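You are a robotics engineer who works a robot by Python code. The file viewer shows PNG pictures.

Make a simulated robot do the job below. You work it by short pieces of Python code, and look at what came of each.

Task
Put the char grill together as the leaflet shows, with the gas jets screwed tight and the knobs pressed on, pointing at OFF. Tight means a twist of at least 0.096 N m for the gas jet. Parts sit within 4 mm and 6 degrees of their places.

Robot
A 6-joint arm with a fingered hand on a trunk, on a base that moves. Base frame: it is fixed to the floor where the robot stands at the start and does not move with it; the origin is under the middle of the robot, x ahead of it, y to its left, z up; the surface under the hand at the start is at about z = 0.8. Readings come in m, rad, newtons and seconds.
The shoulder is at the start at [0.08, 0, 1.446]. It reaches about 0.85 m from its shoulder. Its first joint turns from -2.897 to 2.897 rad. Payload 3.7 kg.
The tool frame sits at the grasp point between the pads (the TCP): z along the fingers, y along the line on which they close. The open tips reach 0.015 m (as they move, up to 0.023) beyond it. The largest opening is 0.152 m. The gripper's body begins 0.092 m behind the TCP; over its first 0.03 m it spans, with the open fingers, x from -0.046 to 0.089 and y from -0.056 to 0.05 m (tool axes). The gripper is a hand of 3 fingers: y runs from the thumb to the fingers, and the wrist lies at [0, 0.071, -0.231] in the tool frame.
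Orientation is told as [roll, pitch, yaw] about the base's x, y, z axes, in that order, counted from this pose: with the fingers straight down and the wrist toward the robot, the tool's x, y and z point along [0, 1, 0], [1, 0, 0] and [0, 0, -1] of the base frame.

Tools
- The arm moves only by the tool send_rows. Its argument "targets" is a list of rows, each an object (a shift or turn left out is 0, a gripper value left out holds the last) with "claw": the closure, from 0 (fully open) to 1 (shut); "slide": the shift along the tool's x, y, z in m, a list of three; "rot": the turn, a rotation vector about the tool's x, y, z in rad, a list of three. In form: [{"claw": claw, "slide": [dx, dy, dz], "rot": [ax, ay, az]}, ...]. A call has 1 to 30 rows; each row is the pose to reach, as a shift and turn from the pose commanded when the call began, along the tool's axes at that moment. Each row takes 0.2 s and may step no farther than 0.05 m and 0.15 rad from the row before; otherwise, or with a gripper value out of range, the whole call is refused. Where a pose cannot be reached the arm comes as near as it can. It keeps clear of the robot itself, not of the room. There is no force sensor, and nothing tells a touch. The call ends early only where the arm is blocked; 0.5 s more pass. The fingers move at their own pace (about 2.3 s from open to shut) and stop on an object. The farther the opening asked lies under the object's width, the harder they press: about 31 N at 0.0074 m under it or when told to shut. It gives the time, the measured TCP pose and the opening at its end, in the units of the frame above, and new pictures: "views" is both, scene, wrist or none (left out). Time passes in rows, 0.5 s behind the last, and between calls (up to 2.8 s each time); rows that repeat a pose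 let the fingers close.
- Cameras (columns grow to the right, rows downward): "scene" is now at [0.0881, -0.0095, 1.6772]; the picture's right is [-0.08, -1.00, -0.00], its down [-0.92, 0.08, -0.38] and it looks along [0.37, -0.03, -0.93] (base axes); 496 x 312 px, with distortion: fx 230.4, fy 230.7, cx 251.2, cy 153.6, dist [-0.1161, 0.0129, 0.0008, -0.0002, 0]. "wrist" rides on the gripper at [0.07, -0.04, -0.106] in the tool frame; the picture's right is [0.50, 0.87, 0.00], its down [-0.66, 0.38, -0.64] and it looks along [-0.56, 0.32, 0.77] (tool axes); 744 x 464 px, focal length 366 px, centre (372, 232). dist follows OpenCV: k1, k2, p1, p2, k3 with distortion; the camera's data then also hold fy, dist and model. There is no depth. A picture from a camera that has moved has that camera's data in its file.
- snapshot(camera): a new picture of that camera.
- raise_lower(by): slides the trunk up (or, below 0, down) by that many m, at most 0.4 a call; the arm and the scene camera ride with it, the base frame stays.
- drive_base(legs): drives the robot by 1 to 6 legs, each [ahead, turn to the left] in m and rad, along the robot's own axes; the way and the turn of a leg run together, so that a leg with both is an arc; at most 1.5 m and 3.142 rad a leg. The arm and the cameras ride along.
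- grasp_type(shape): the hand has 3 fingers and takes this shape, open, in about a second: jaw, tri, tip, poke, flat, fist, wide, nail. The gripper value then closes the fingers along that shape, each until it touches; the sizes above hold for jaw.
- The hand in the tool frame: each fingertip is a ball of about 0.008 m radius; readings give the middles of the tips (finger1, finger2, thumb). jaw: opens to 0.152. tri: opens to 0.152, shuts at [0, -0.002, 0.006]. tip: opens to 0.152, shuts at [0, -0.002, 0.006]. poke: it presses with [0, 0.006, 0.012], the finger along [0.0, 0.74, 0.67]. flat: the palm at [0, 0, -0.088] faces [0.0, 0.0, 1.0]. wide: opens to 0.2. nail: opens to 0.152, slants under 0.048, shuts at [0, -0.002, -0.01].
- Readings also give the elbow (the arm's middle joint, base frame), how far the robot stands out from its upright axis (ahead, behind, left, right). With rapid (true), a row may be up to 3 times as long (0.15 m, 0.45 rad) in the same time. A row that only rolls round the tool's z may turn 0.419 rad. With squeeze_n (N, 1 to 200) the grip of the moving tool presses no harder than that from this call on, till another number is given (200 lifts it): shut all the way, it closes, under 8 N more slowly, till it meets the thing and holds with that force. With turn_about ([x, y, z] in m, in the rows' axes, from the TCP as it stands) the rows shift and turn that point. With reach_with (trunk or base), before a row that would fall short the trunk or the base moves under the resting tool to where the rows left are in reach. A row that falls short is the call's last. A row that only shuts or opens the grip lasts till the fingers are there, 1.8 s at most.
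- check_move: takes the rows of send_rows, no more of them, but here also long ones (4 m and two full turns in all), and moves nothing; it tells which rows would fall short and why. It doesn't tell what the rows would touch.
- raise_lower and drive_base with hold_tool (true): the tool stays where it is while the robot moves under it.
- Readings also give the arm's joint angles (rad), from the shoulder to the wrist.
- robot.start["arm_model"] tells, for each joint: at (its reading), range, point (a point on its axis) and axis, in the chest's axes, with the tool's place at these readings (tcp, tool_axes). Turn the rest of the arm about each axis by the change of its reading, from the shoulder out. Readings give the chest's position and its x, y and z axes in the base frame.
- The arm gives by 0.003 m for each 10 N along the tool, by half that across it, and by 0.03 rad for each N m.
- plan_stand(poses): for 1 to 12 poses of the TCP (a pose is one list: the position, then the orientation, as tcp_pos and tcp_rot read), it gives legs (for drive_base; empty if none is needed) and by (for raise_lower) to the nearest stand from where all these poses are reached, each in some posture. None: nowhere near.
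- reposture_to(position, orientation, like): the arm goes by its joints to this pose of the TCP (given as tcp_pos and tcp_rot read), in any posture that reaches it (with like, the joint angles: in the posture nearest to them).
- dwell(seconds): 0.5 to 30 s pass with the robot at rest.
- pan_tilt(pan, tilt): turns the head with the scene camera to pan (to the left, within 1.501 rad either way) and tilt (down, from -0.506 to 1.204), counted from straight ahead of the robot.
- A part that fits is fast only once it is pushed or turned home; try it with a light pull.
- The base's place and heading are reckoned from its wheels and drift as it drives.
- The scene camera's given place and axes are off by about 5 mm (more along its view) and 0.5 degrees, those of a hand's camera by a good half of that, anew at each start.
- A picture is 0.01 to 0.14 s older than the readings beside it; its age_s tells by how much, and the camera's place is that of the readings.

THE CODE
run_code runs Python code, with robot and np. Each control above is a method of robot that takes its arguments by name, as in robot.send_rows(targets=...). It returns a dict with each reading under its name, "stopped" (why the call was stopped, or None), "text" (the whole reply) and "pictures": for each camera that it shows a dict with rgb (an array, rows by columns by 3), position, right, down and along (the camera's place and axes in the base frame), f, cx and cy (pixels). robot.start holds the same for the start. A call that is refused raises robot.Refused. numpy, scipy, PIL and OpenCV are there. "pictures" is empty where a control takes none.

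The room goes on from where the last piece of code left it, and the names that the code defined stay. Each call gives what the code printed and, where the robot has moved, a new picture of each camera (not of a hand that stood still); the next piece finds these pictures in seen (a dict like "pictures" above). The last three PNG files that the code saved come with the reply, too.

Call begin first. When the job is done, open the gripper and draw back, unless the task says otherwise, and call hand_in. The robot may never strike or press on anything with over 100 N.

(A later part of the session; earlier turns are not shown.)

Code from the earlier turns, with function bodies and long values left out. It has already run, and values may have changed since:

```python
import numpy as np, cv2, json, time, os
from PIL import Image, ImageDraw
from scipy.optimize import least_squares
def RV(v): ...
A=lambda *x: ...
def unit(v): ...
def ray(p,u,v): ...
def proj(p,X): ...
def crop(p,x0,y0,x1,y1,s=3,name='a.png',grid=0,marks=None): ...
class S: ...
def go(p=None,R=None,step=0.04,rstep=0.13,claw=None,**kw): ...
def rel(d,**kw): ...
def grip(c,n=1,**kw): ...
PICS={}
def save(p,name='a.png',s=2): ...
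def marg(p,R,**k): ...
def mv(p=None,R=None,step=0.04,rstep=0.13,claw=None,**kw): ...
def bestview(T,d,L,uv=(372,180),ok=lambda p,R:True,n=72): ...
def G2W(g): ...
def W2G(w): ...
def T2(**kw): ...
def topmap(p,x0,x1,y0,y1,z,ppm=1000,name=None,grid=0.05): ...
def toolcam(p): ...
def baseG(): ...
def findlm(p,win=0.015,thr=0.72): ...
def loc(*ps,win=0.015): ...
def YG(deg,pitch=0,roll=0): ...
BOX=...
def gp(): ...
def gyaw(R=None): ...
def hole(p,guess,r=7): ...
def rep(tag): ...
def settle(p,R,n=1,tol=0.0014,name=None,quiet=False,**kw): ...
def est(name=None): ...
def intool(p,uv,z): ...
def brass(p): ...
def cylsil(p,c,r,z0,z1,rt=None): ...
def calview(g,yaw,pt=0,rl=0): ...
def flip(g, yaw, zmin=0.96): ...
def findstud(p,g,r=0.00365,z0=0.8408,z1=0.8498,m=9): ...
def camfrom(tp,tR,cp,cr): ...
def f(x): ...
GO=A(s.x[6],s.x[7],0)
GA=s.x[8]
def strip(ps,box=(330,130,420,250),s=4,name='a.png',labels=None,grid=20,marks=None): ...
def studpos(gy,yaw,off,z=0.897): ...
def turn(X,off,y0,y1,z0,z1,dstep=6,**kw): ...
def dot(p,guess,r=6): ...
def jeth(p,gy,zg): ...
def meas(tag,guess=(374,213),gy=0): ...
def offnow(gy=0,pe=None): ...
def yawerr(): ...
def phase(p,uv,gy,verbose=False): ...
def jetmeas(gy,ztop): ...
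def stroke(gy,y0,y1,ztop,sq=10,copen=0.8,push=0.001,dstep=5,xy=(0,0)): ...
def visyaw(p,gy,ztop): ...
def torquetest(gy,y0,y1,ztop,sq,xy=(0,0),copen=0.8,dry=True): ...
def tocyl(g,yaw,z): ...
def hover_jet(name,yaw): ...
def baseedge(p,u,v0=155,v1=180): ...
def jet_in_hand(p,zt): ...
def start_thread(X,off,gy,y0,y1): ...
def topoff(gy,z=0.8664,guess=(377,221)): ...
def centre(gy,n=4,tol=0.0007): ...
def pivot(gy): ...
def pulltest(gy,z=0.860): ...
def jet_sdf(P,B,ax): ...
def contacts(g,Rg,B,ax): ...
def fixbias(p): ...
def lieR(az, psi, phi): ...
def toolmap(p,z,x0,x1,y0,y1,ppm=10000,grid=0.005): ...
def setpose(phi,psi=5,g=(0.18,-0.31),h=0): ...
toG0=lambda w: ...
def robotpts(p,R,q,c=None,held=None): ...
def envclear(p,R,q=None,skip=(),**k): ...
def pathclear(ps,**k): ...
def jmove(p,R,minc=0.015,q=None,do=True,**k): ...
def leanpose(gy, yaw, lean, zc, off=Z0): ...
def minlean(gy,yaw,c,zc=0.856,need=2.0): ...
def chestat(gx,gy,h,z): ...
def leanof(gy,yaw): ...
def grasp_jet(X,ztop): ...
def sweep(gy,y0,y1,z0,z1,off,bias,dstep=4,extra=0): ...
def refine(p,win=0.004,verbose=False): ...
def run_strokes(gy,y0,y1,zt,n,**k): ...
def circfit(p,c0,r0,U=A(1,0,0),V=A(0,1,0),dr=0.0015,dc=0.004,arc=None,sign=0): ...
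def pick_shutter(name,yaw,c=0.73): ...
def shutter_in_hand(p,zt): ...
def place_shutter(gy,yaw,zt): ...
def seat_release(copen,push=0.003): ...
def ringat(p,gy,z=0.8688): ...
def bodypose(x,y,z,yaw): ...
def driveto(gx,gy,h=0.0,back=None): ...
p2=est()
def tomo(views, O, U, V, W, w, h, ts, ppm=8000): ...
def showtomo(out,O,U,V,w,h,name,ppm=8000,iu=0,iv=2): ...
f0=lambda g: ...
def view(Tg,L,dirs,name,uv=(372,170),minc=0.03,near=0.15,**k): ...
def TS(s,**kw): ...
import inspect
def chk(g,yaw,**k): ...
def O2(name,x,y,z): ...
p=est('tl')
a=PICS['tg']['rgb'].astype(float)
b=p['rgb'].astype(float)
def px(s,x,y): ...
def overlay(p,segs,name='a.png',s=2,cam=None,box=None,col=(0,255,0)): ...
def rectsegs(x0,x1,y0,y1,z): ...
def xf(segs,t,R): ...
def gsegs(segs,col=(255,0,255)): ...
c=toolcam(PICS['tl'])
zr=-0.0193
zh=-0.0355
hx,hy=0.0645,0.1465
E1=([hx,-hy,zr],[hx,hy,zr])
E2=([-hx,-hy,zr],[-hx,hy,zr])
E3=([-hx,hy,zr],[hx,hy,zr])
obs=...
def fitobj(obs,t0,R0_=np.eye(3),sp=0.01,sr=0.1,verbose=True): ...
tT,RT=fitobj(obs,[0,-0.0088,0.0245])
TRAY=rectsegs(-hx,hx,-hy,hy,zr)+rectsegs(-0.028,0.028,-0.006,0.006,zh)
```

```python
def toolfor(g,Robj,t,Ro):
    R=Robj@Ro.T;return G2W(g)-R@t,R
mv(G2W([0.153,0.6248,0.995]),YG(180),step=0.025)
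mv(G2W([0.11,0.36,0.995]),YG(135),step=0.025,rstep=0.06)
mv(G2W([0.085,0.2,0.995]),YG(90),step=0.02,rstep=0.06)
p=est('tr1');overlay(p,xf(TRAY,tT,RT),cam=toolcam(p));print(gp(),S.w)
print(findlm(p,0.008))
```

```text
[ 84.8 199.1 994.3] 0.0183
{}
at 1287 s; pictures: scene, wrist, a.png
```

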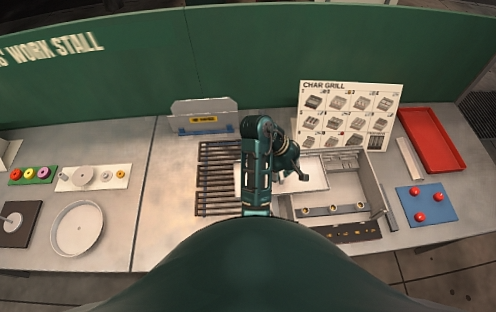

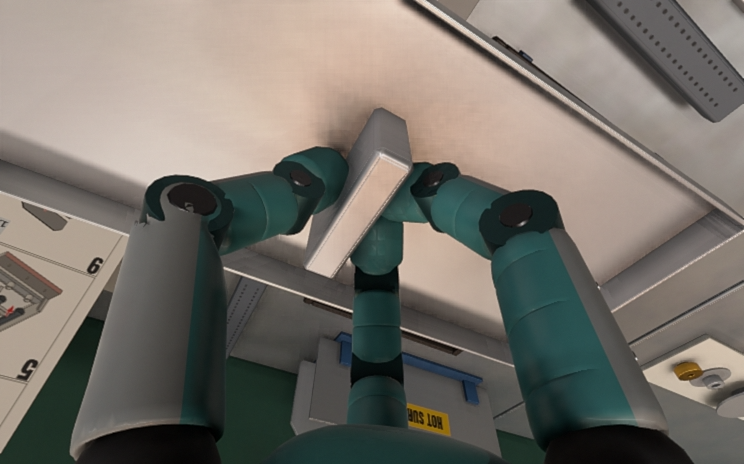

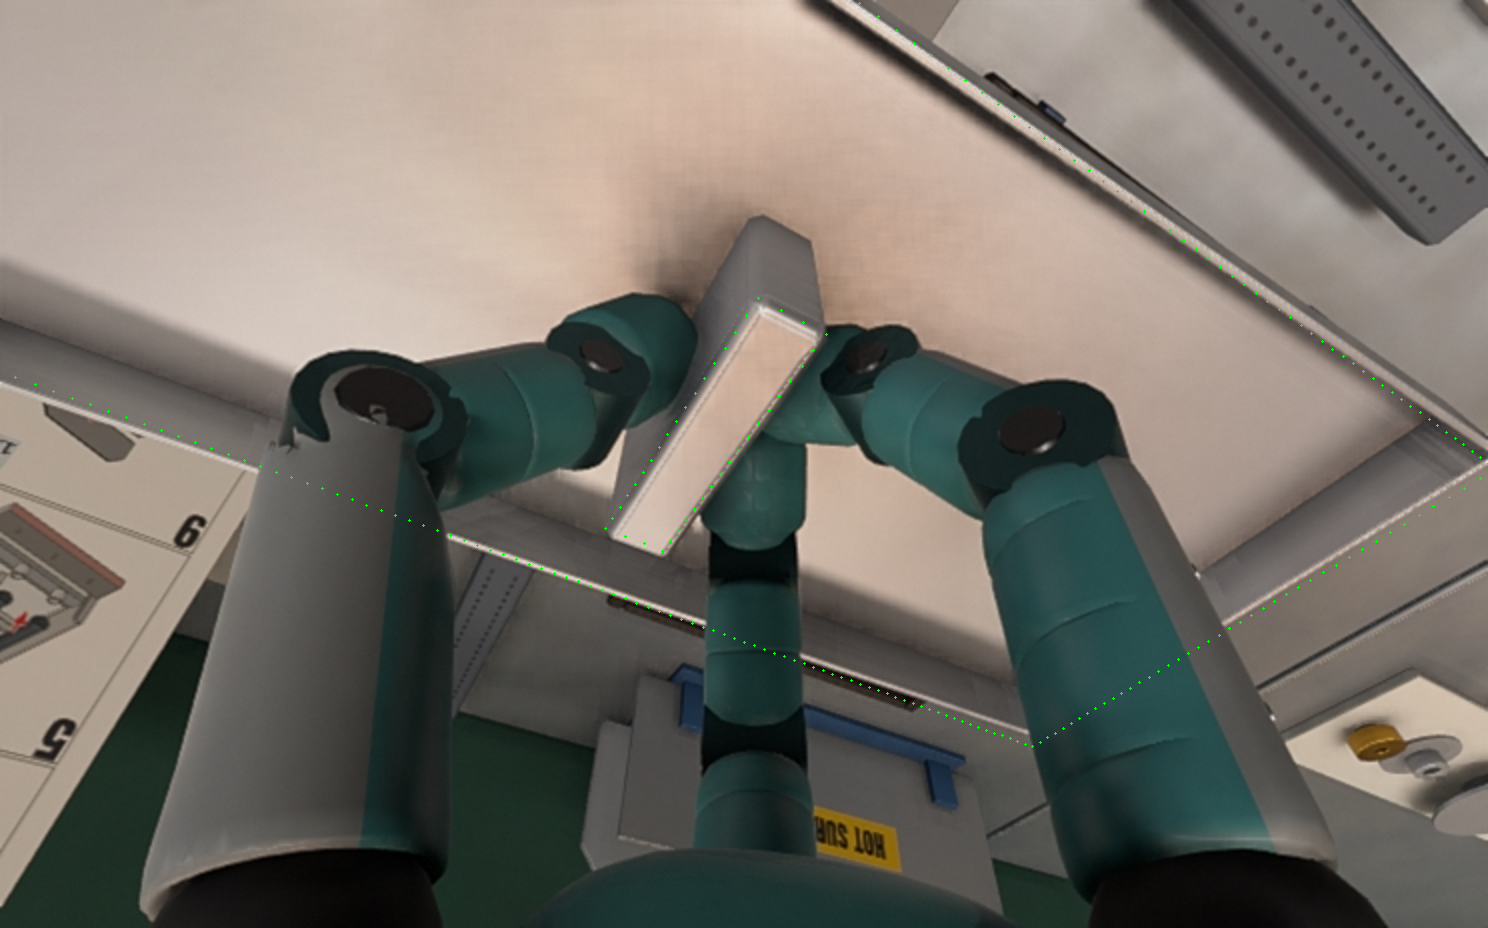

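```python
mv(G2W([0.005,-0.05,1.0]),YG(90),step=0.025)
p=est('tr2');overlay(p,xf(TRAY,tT,RT),cam=toolcam(p));print(gp(),S.w)
print(findlm(p,0.008))
GO0,GA0=GO.copy(),GA
loc(p,win=0.008)
```

```text
[  7.  -49.6 998.1] 0.0183
{'oL': (array([600.9116, 103.69  ]), 0.7729312777519226), 'hL': (array([664.9761,  88.2131]), 0.9547336101531982), 'lL': (array([610.7785,  41.8304]), 0.9472221732139587), 'oM': (array([495.3228,  23.8773]), 0.8273952007293701)}
G shift mm [-0.56  0.37] deg 0.16 n 4 rms px 0.16
G shift mm [ 0. -0.] deg 0.0 n 4 rms px 0.16
at 1290 s; pictures: scene, wrist, a.png
```

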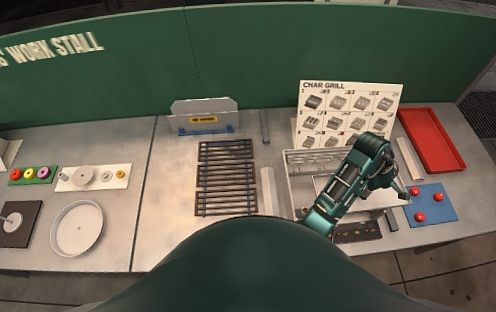

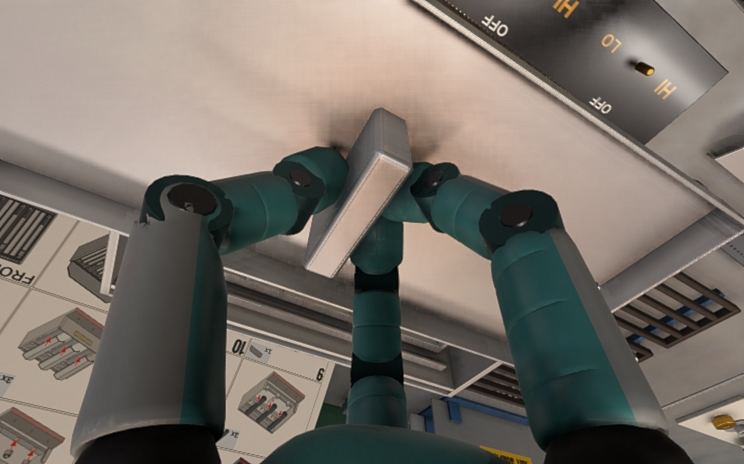

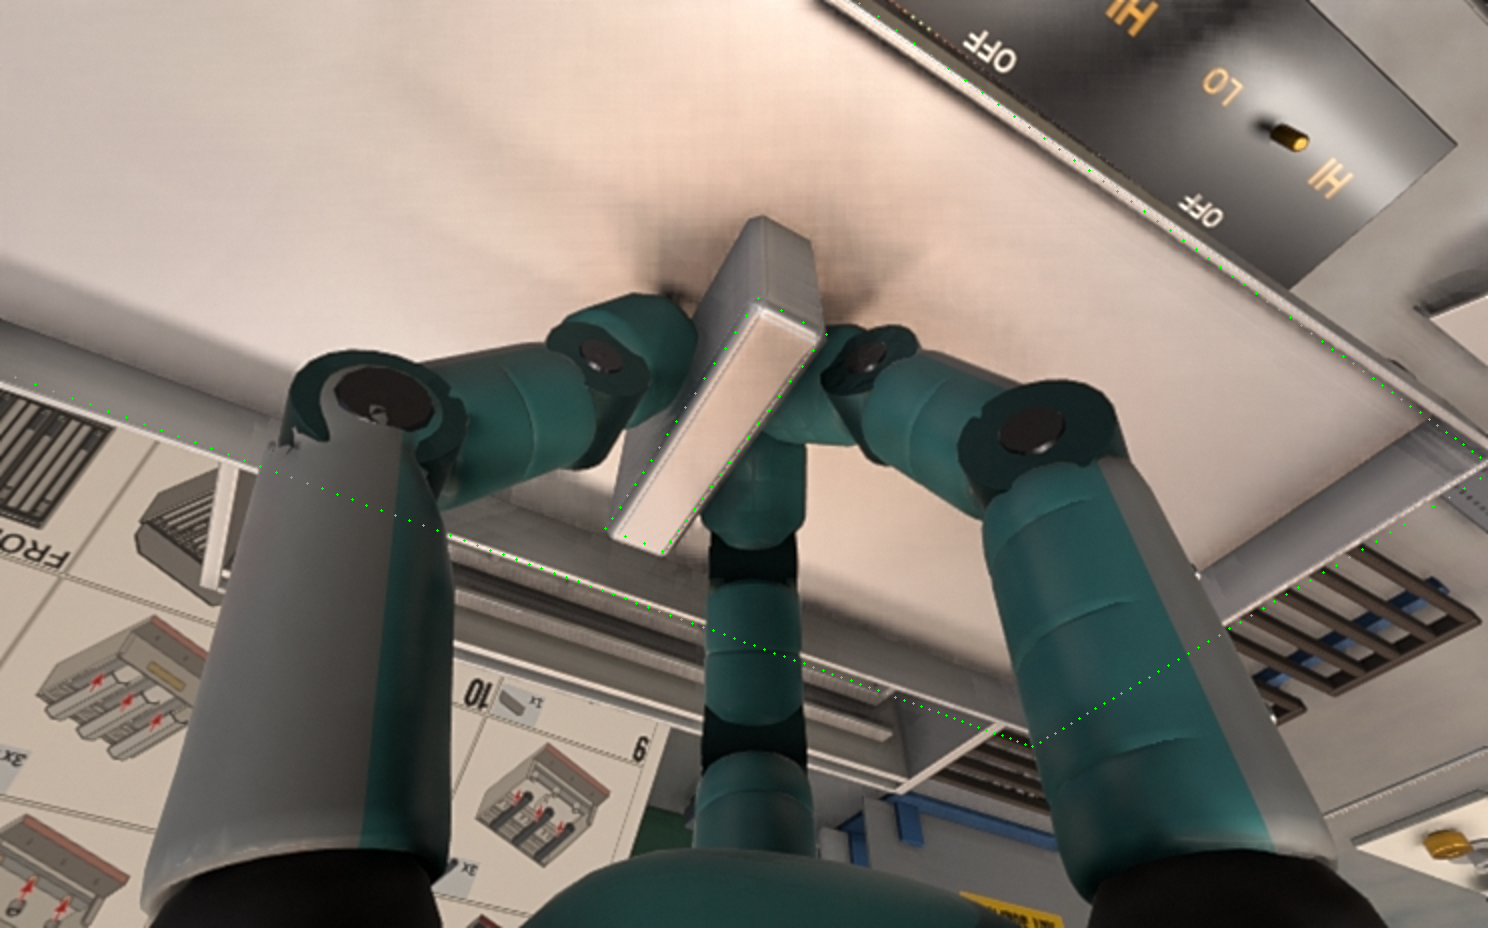

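```python
GO,GA=GO0,GA0
c=toolcam(p)
obs=[(c,E1,px(2,*u)) for u in [(845,0),(1200,249),(1487,450)]]+[(c,E2,px(2,*u)) for u in [(0,381),(256,470),(700,622),(1025,735)]]+[(c,E3,px(2,*u)) for u in [(1226,623),(1487,460)]]
obs+=[(c,[-0.028,-0.006,zh],px(2,609,535)),(c,[-0.028,0.006,zh],px(2,665,555)),(c,[0.028,-0.006,zh],px(2,760,305)),(c,[0.028,0.006,zh],px(2,822,335))]
tT,RT=fitobj(obs,[0,-0.0088,0.0245])
P,R=toolfor([0.0855,0,0.945],YG(90),tT,RT)
mv(P+A(0,0,0.02),R,step=0.025)
p=settle(P,R)
GRILL=rectsegs(-0.054,0.197,-0.1513,0.1513,0.935)+[([0.1555,-.1513,0.86],[0.1555,.1513,0.86]),([0.0153,-.1513,0.8408],[0.0153,.1513,0.8408])]
overlay(p,xf(xf(TRAY,tT,RT),p['tp'],p['tR'])+gsegs(GRILL));print(gp(),S.w)
```

```text
t mm [-1.5 -8.6 24.9] rot deg [ 0.27  0.78 -0.38] res px [-0.2 -0.2 -0.3 -0.8 -0.4 -0.5  0.3  0.  -1.   0.1 -1.7  0.5 -1.2 -1.6 -1.2  1.4  1.3]
settle 1 err mm [-0.1 -1.  -0.1] rot [-0.001  0.001  0.005]
[ 83.5   7.6 970. ] 0.0183
at 1293 s; pictures: scene, wrist, a.png
```

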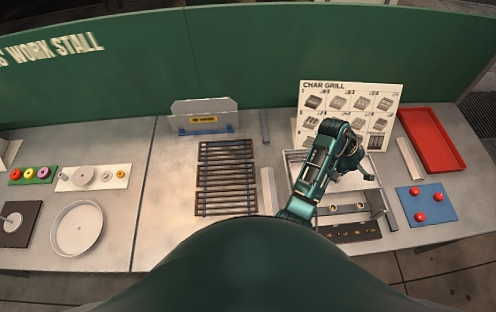

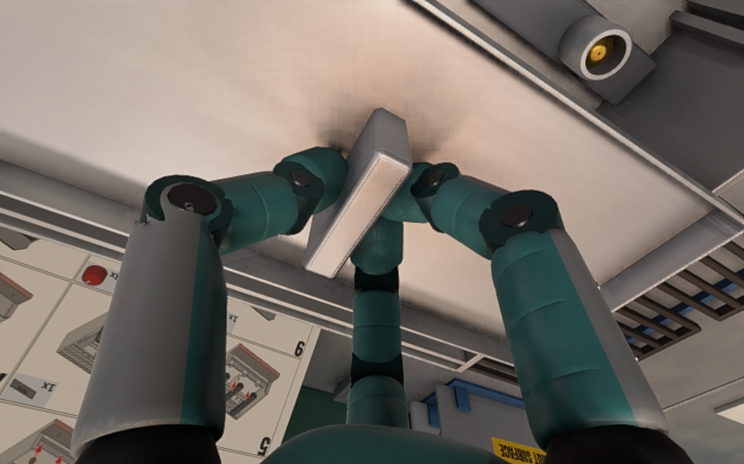

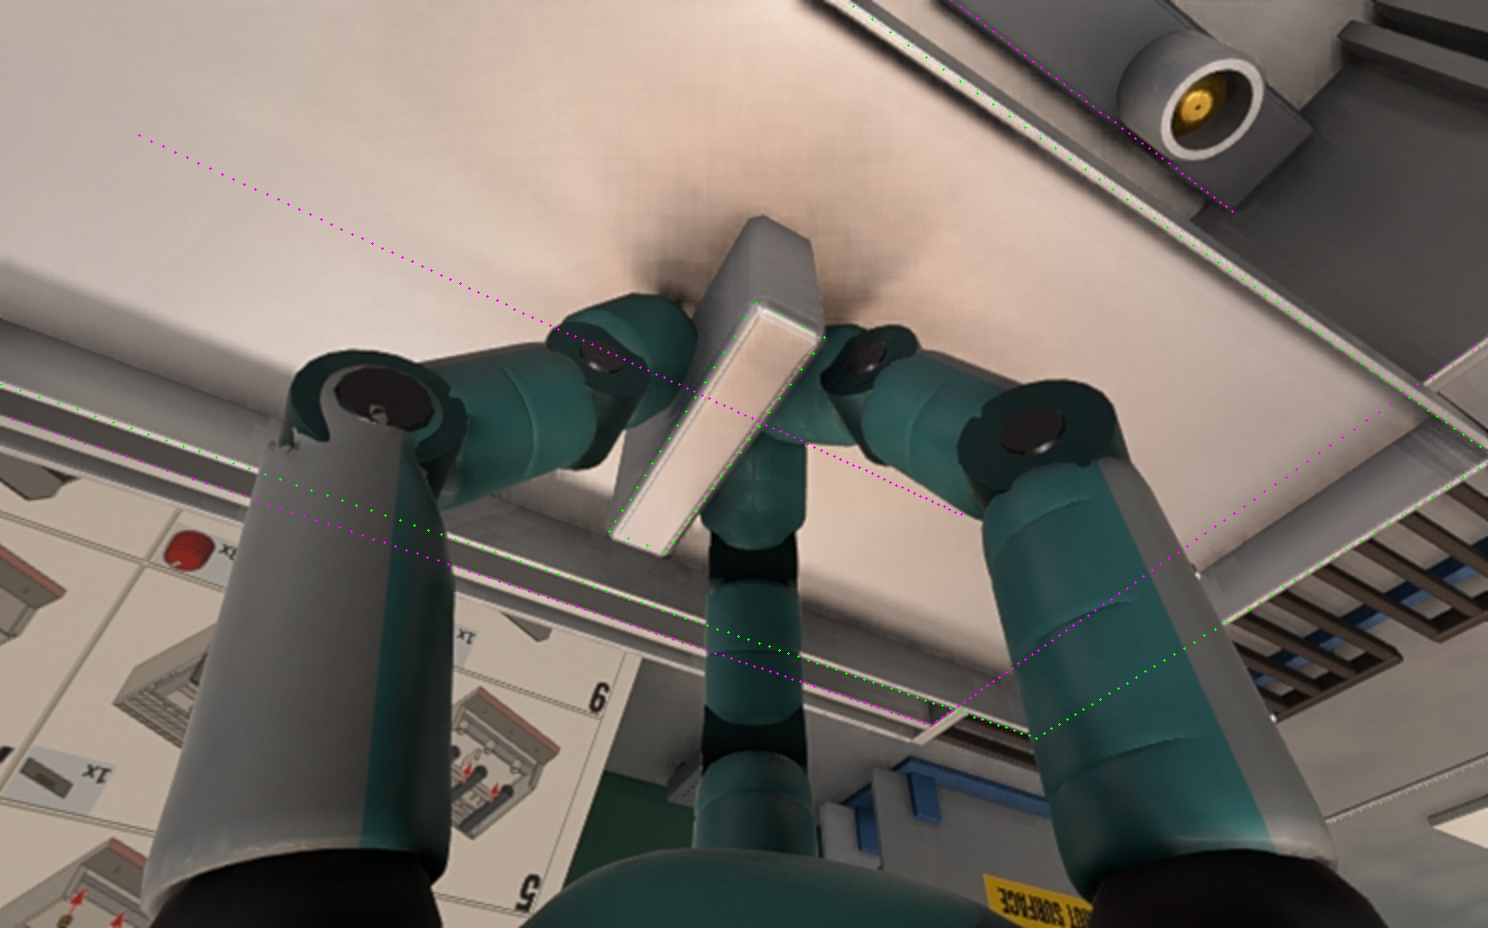

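```python
P,R=toolfor([0.0855,0,0.912],YG(90),tT,RT)
go(P,R,step=0.008)
p=est();overlay(p,xf(xf(TRAY,tT,RT),p['tp'],p['tR'])+gsegs(GRILL),'a.png');print(gp(),S.w)
```

```text
[ 83.    9.  937.1] 0.0182
at 1294 s; pictures: scene, wrist, a.png
```

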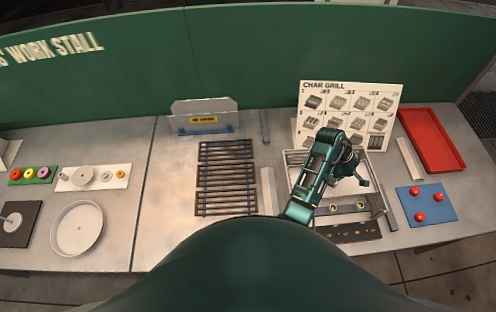

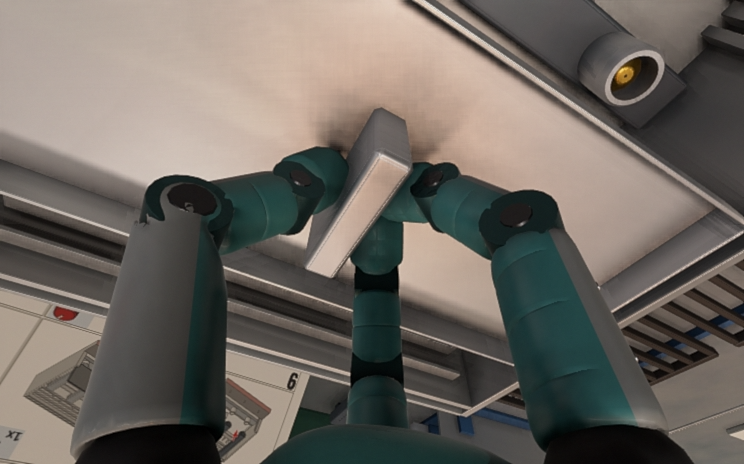

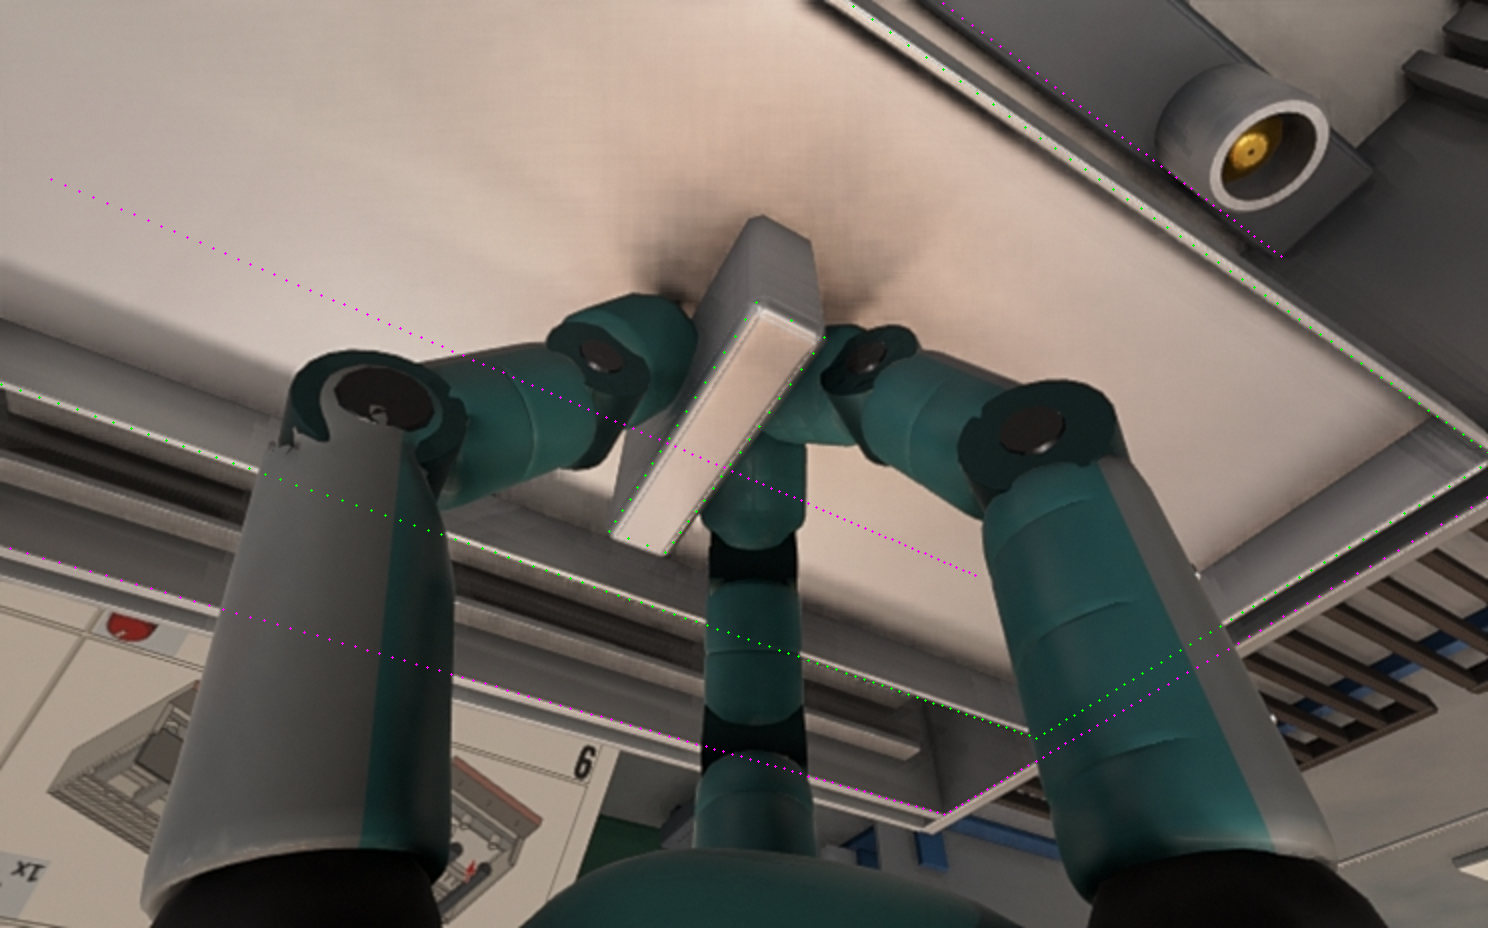

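```python
P,R=toolfor([0.0855,0,0.872],YG(90),tT,RT)
p=settle(P,R,step=0.01)
P,R=toolfor([0.0855,0,0.835],YG(90),tT,RT)
go(P,R,step=0.007)
p=est();overlay(p,xf(xf(TRAY,tT,RT),p['tp'],p['tR'])+gsegs(GRILL),'a.png');print(gp(),S.w,W2G(p['tp']+p['tR']@tT))
```

```text
settle 1 err mm [ 0.   0.1 -0.2] rot [-0.001  0.002  0.004]
[ 82.3   9.4 861.2] 0.0182 [0.0844 0.0008 0.8358]
at 1298 s; pictures: scene, wrist, a.png
```

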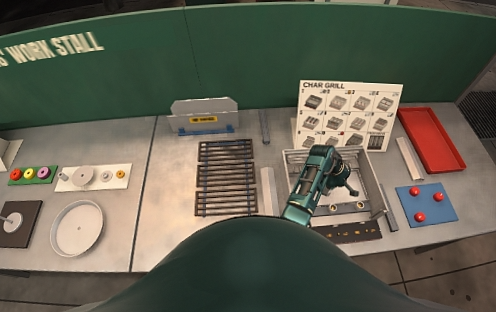

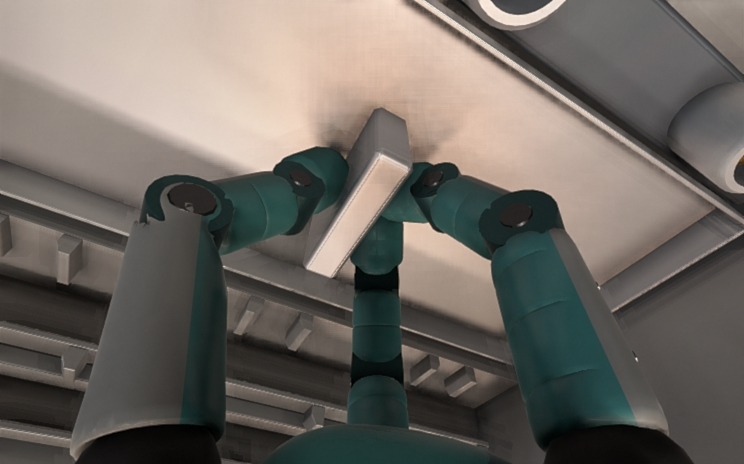

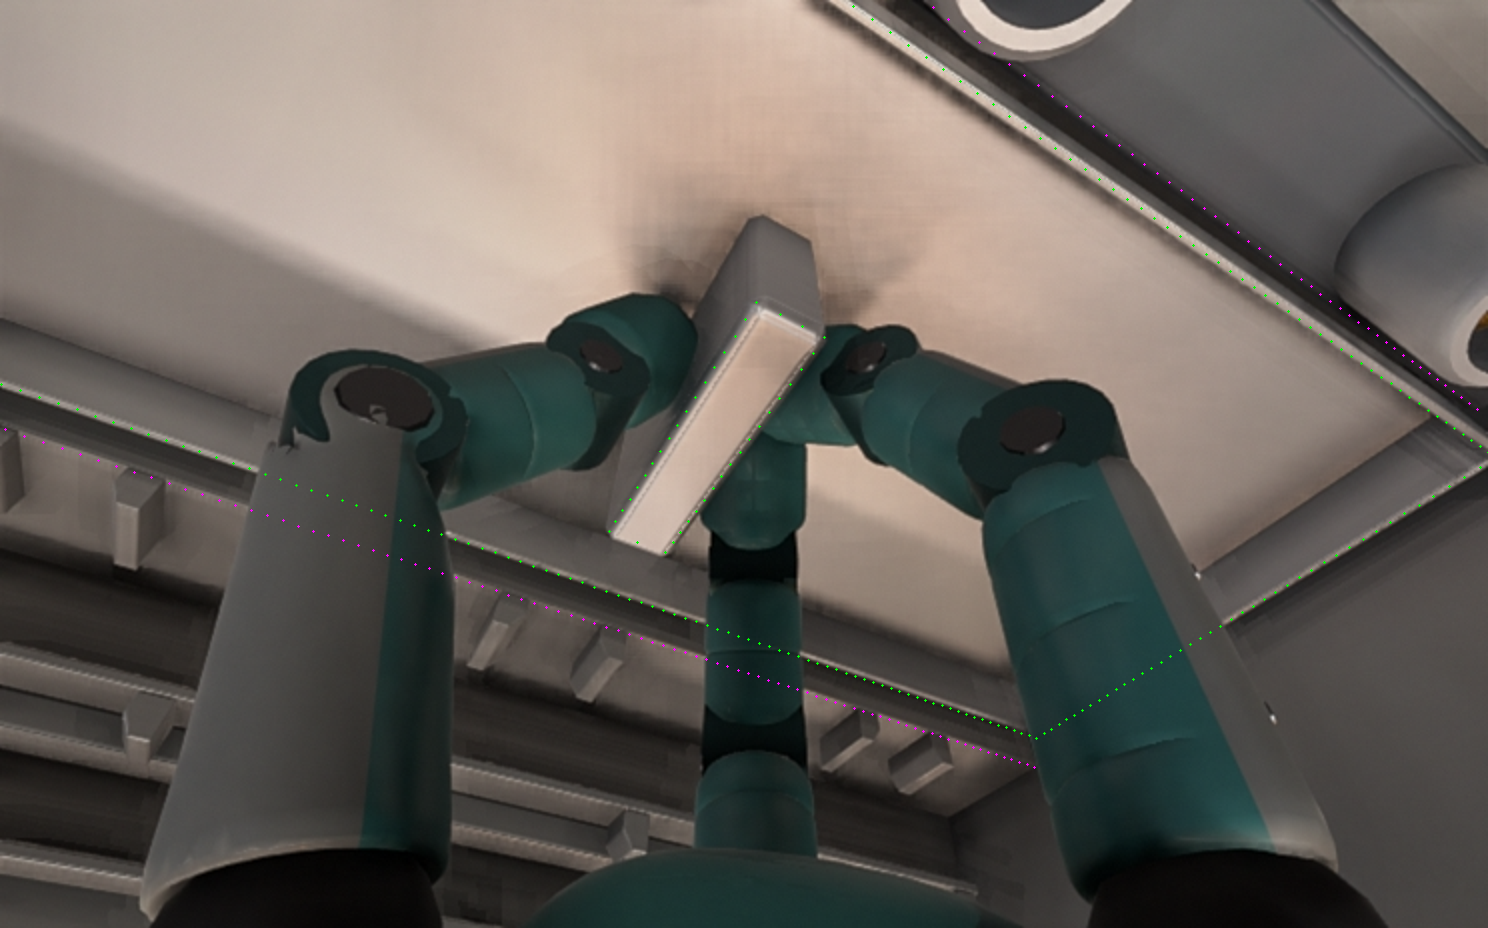

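```python
PICS['rear2']=p
P,R=toolfor([0.0858,-0.0003,0.8255],YG(90),tT,RT)
go(P,R,step=0.004)
p=est();print(gp(),S.w,W2G(p['tp']+p['tR']@tT))
grip(0.72,2)
p=est('trd');overlay(p,xf(xf(TRAY,tT,RT),p['tp'],p['tR'])+gsegs(GRILL),'a.png');print(gp(),S.w,S.tips)
```

```text
[ 83.7   8.4 851. ] 0.0182 [ 0.0856 -0.      0.8259]
[ 84.5   9.6 850.8] 0.0446 [[ 0.0265  0.015   0.0055]
 [-0.0251  0.0149  0.0056]
 [ 0.0007 -0.0307  0.0061]]
at 1301 s; pictures: scene, wrist, a.png
```

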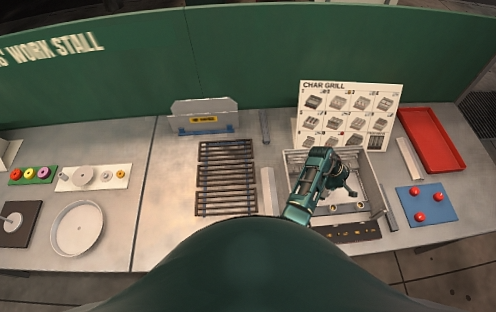

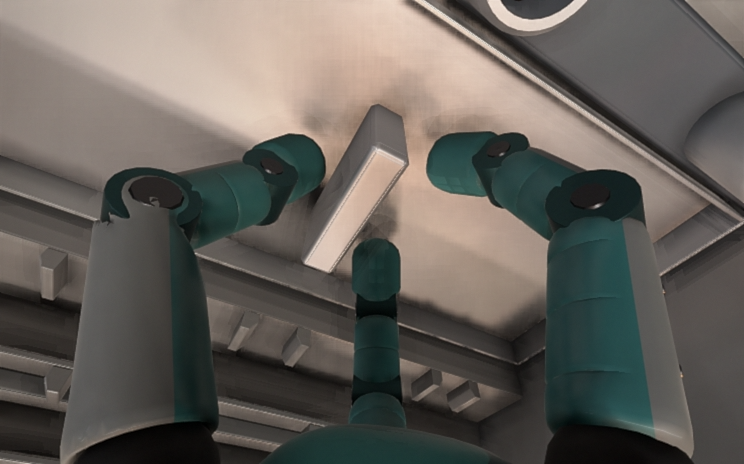

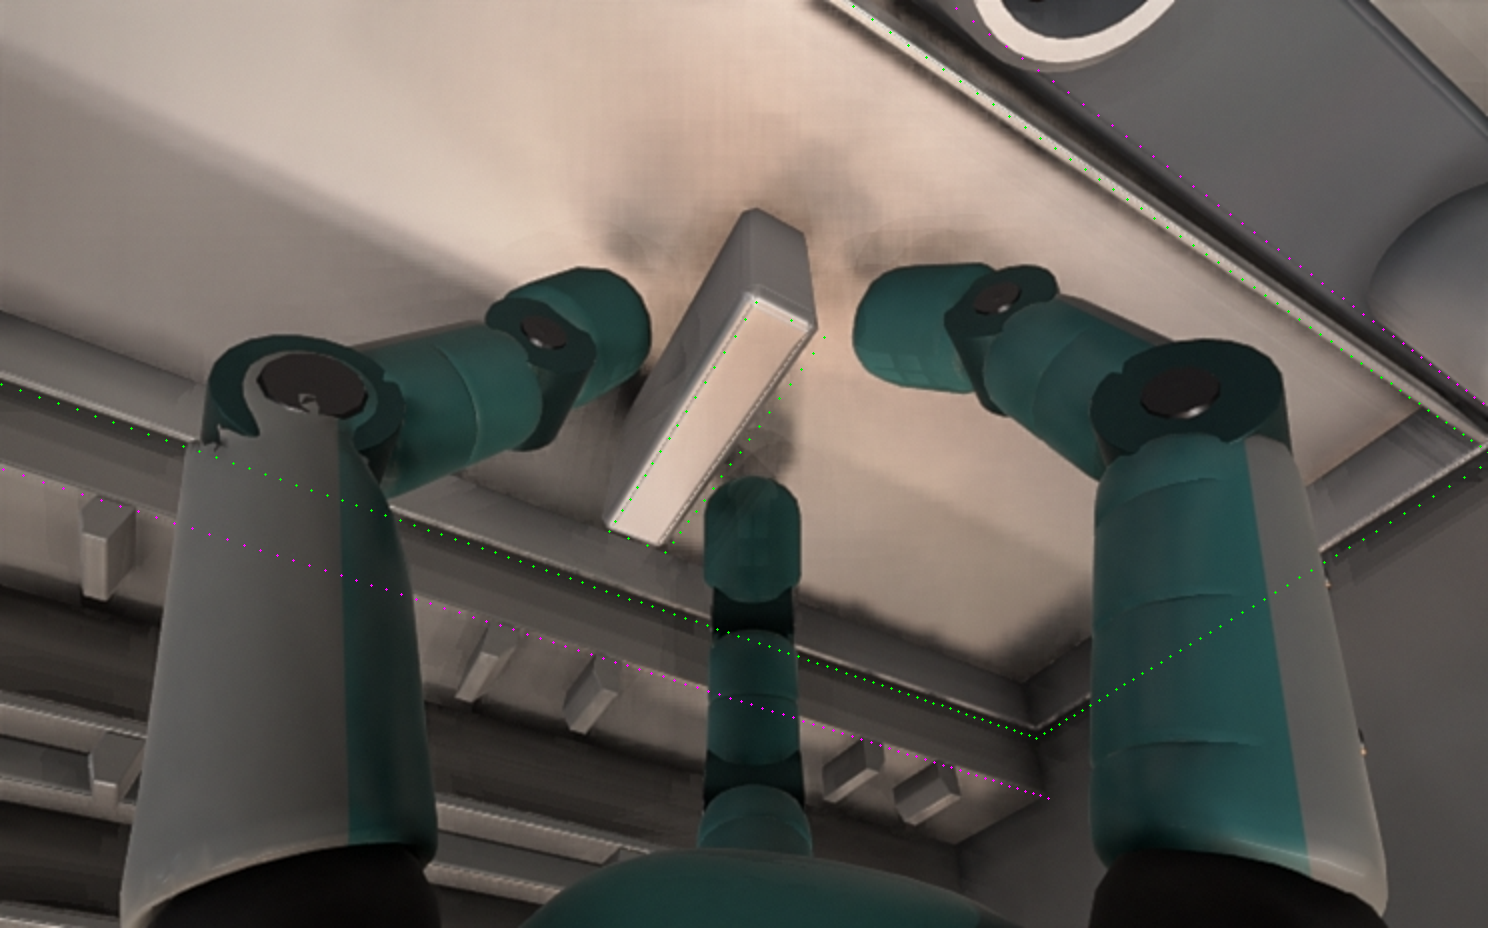

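```python
go(G2W([0.084,0.008,0.96]),YG(90),step=0.03)
grip(0.3)
mv(G2W([0.075,0.0,1.0]),YG(90))
p1=est('tv1');save(p1,'a.png')
print(marg(G2W([0.085,0.0,1.0]),YG(60)),marg(G2W([0.08,-0.06,1.0]),YG(130)))
mv(G2W([0.08,-0.04,1.0]),YG(130))
p2=est('tv2');save(p2,'b.png')
```

```text
0.10195964492018561 -0.07347630292299501
path fails at 5 [ 0.4914 -0.1503  1.    ] [0.     0.     2.4523] None [ 0.6708  0.4548  0.      1.6839 -0.1611 -1.4598 -2.9266]
Traceback (most recent call last):
  File "code129", line 6, in <module>
    mv(G2W([0.08,-0.04,1.0]),YG(130))
    ~~^^^^^^^^^^^^^^^^^^^^^^^^^^^^^^^
Stop: path not feasible
at 1304 s; pictures: scene, wrist, a.png
```

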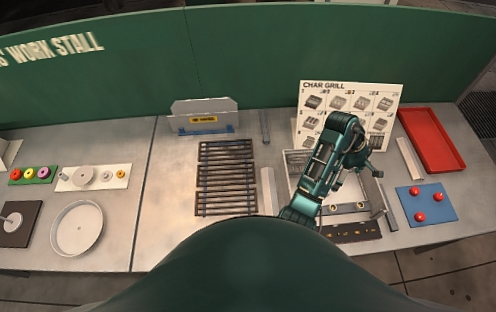

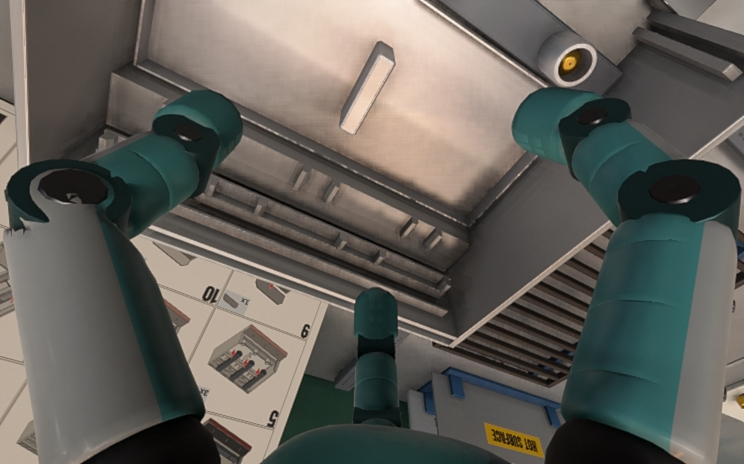

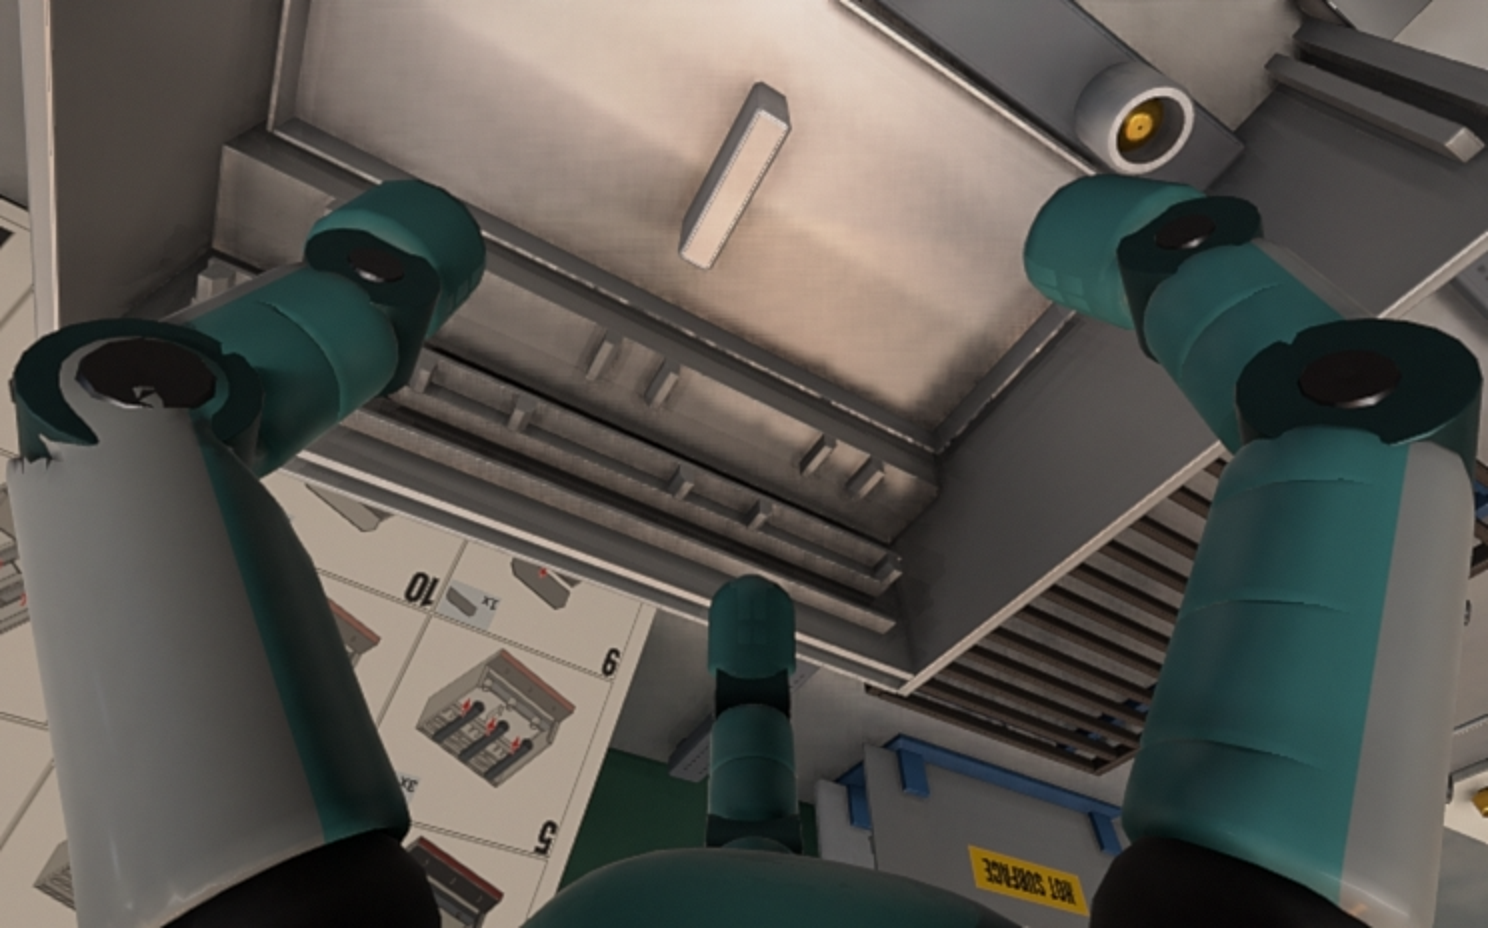

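```python
print('handle',T2(tv1=(680,254),trd=(606,523)),T2(tv1=(707,269),trd=(661,545)),T2(tv1=(759,109),trd=(752,292)),T2(tv1=(790,127),trd=(817,324)))
print('corner',T2(tv1=(936,456),trd=(1036,729)), O2('tv1',269,131,0.8435),O2('tv1',936,456,0.8435))
crop(PICS['tv1'],270,140,480,330,6,'a.png',grid=20)
crop(PICS['trd'],200,290,500,430,5,'b.png',grid=20)
topmap(PICS['tv1'],0.0,0.22,-0.16,0.16,0.86,4000,'c.png',grid=0.01)
```

```text
handle (array([116.1,  -5.4, 857.7]), [[-0.2, -0.1], [0.5, 0.1]]) (array([116. ,   6.2, 858.2]), [[0.2, 0.0], [-0.4, -0.1]]) (array([ 59.8,  -5.3, 855.7]), [[0.1, 0.0], [-0.2, -0.0]]) (array([ 59.2,   6.2, 856.4]), [[0.1, -0.0], [-0.3, 0.0]])
corner (array([152.8, 151.1, 839.5]), [[0.6, -0.2], [-0.9, 0.2]]) [ 154.1 -146.2  843.5] [151.1 148.  843.5]
at 1304 s; pictures: a.png, b.png, c.png
```

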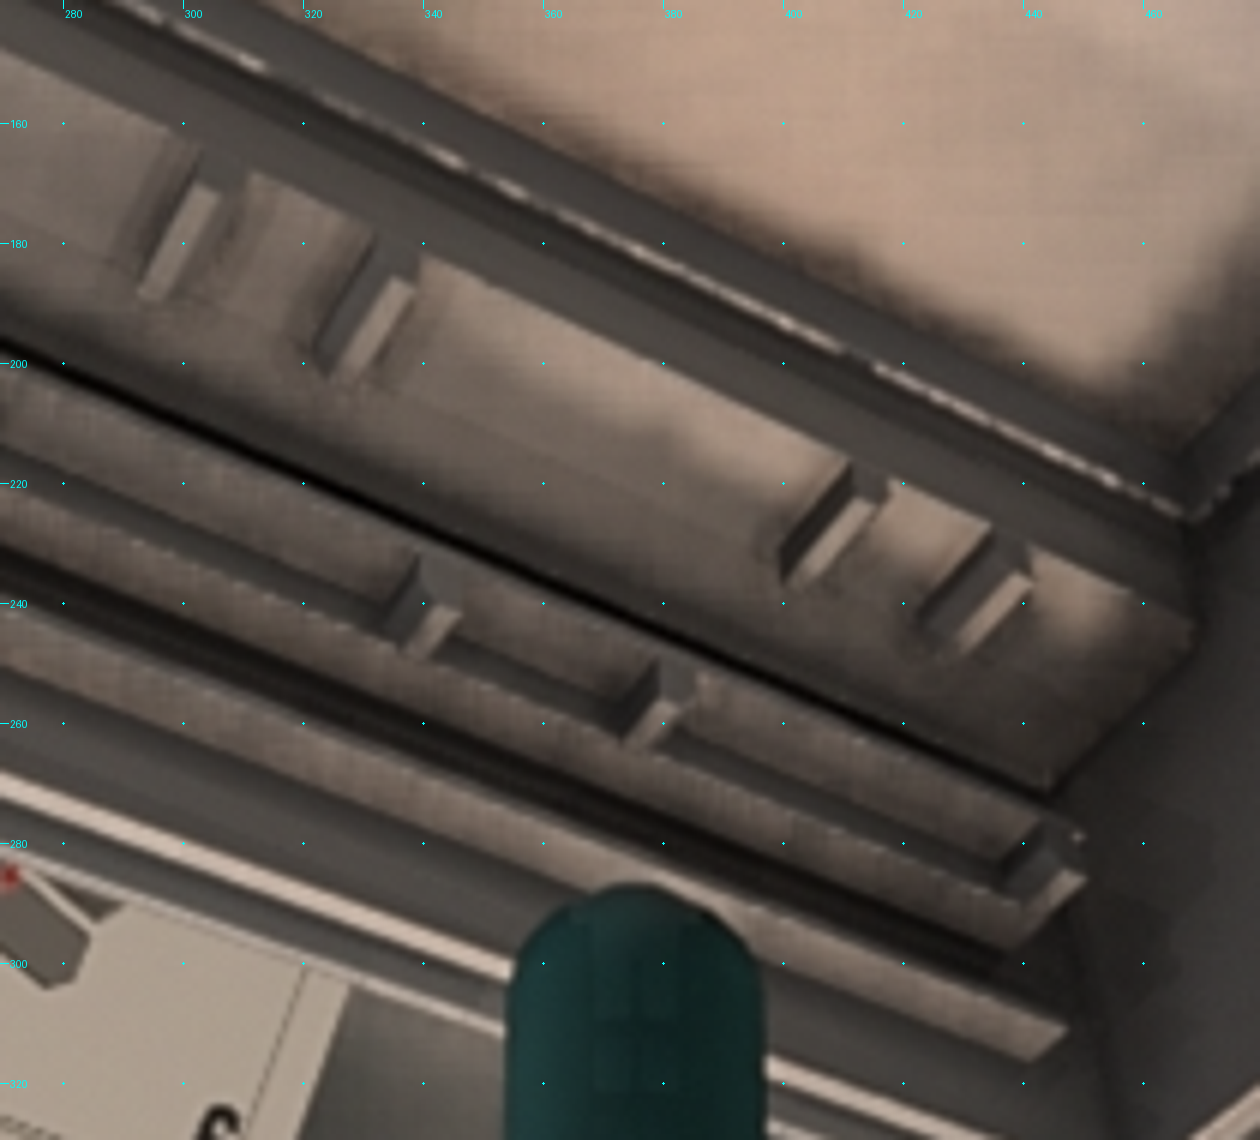

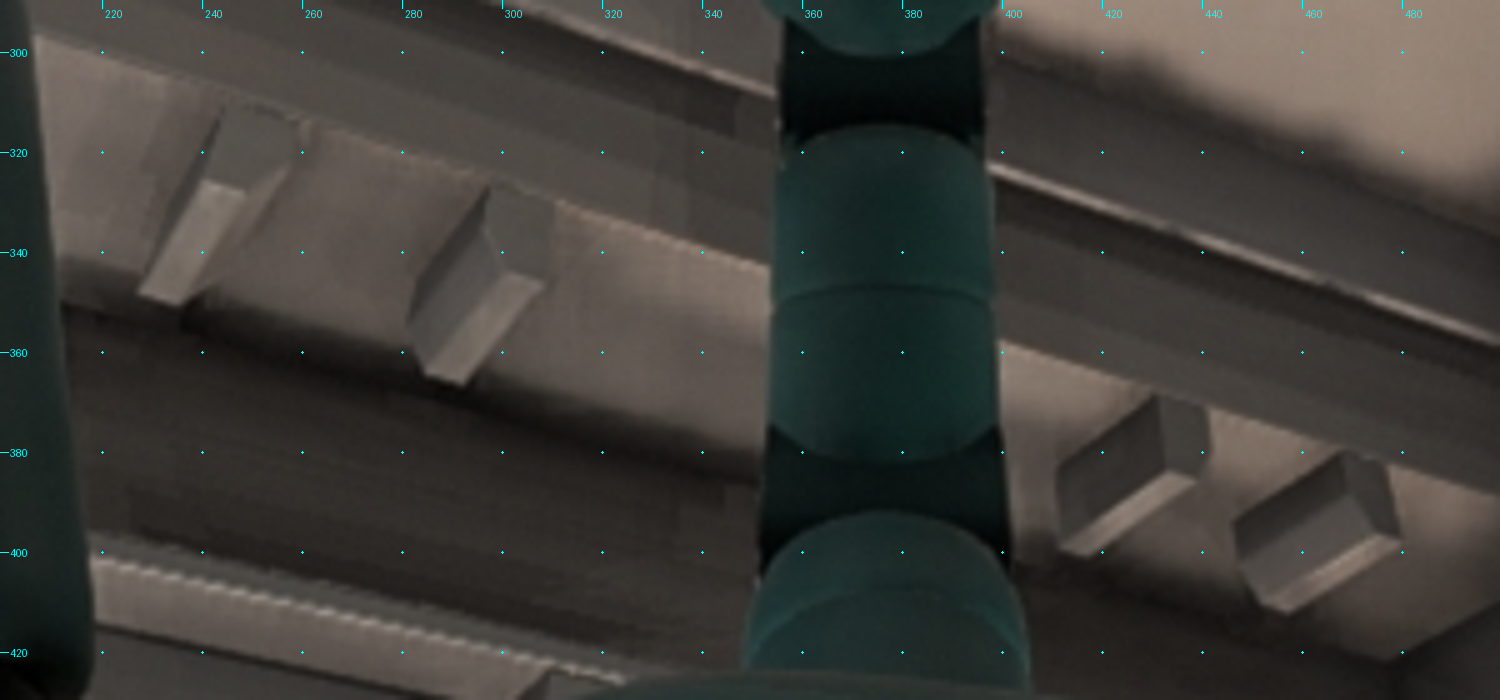

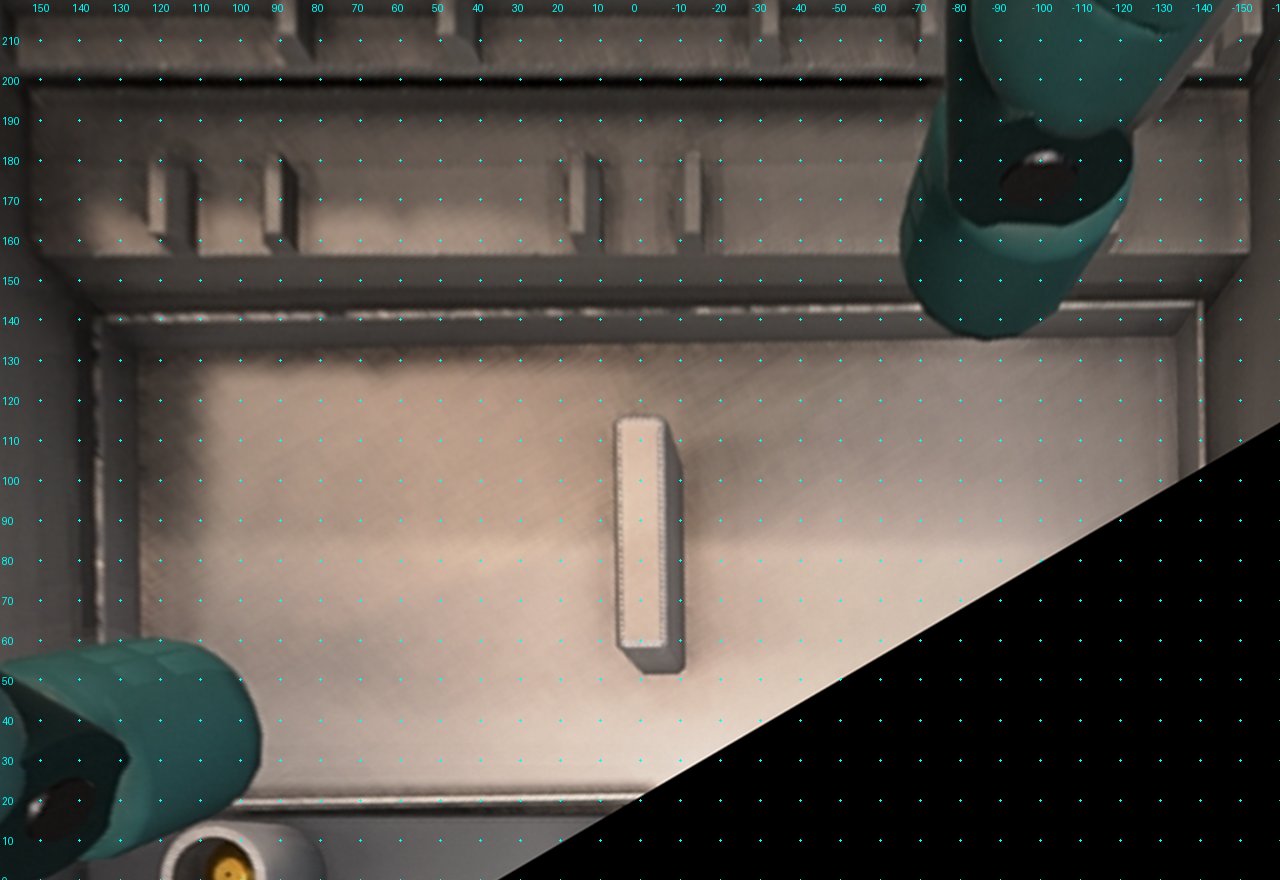

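```python
BOX['tray']=([0.02,-0.148,0.8],[0.152,0.148,0.8455]);BOX['handle']=([0.057,-0.006,0.8],[0.115,0.006,0.861])
mv(G2W([0.03,0.2,1.0]),YG(110))
grip(0.0)
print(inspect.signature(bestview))
p=view([-0.037,0.30,0.815],0.22,[(-0.1,0.3,-1),(0,0,-1),(0.3,0.3,-1)],'b2a')
save(p,'a.png');print(gp(),gyaw(),W2G(p['position']))
```

```text
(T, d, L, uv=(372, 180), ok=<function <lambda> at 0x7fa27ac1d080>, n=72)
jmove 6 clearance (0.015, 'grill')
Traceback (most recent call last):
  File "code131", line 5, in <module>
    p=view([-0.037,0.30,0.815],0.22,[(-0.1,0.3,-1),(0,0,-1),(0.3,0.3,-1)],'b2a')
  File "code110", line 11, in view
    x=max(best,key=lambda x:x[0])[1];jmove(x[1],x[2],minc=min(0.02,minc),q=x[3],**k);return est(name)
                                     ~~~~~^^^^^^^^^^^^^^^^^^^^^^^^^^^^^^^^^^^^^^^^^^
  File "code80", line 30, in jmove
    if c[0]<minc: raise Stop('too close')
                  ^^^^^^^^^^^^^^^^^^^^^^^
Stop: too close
at 1307 s; pictures: scene, wrist
```

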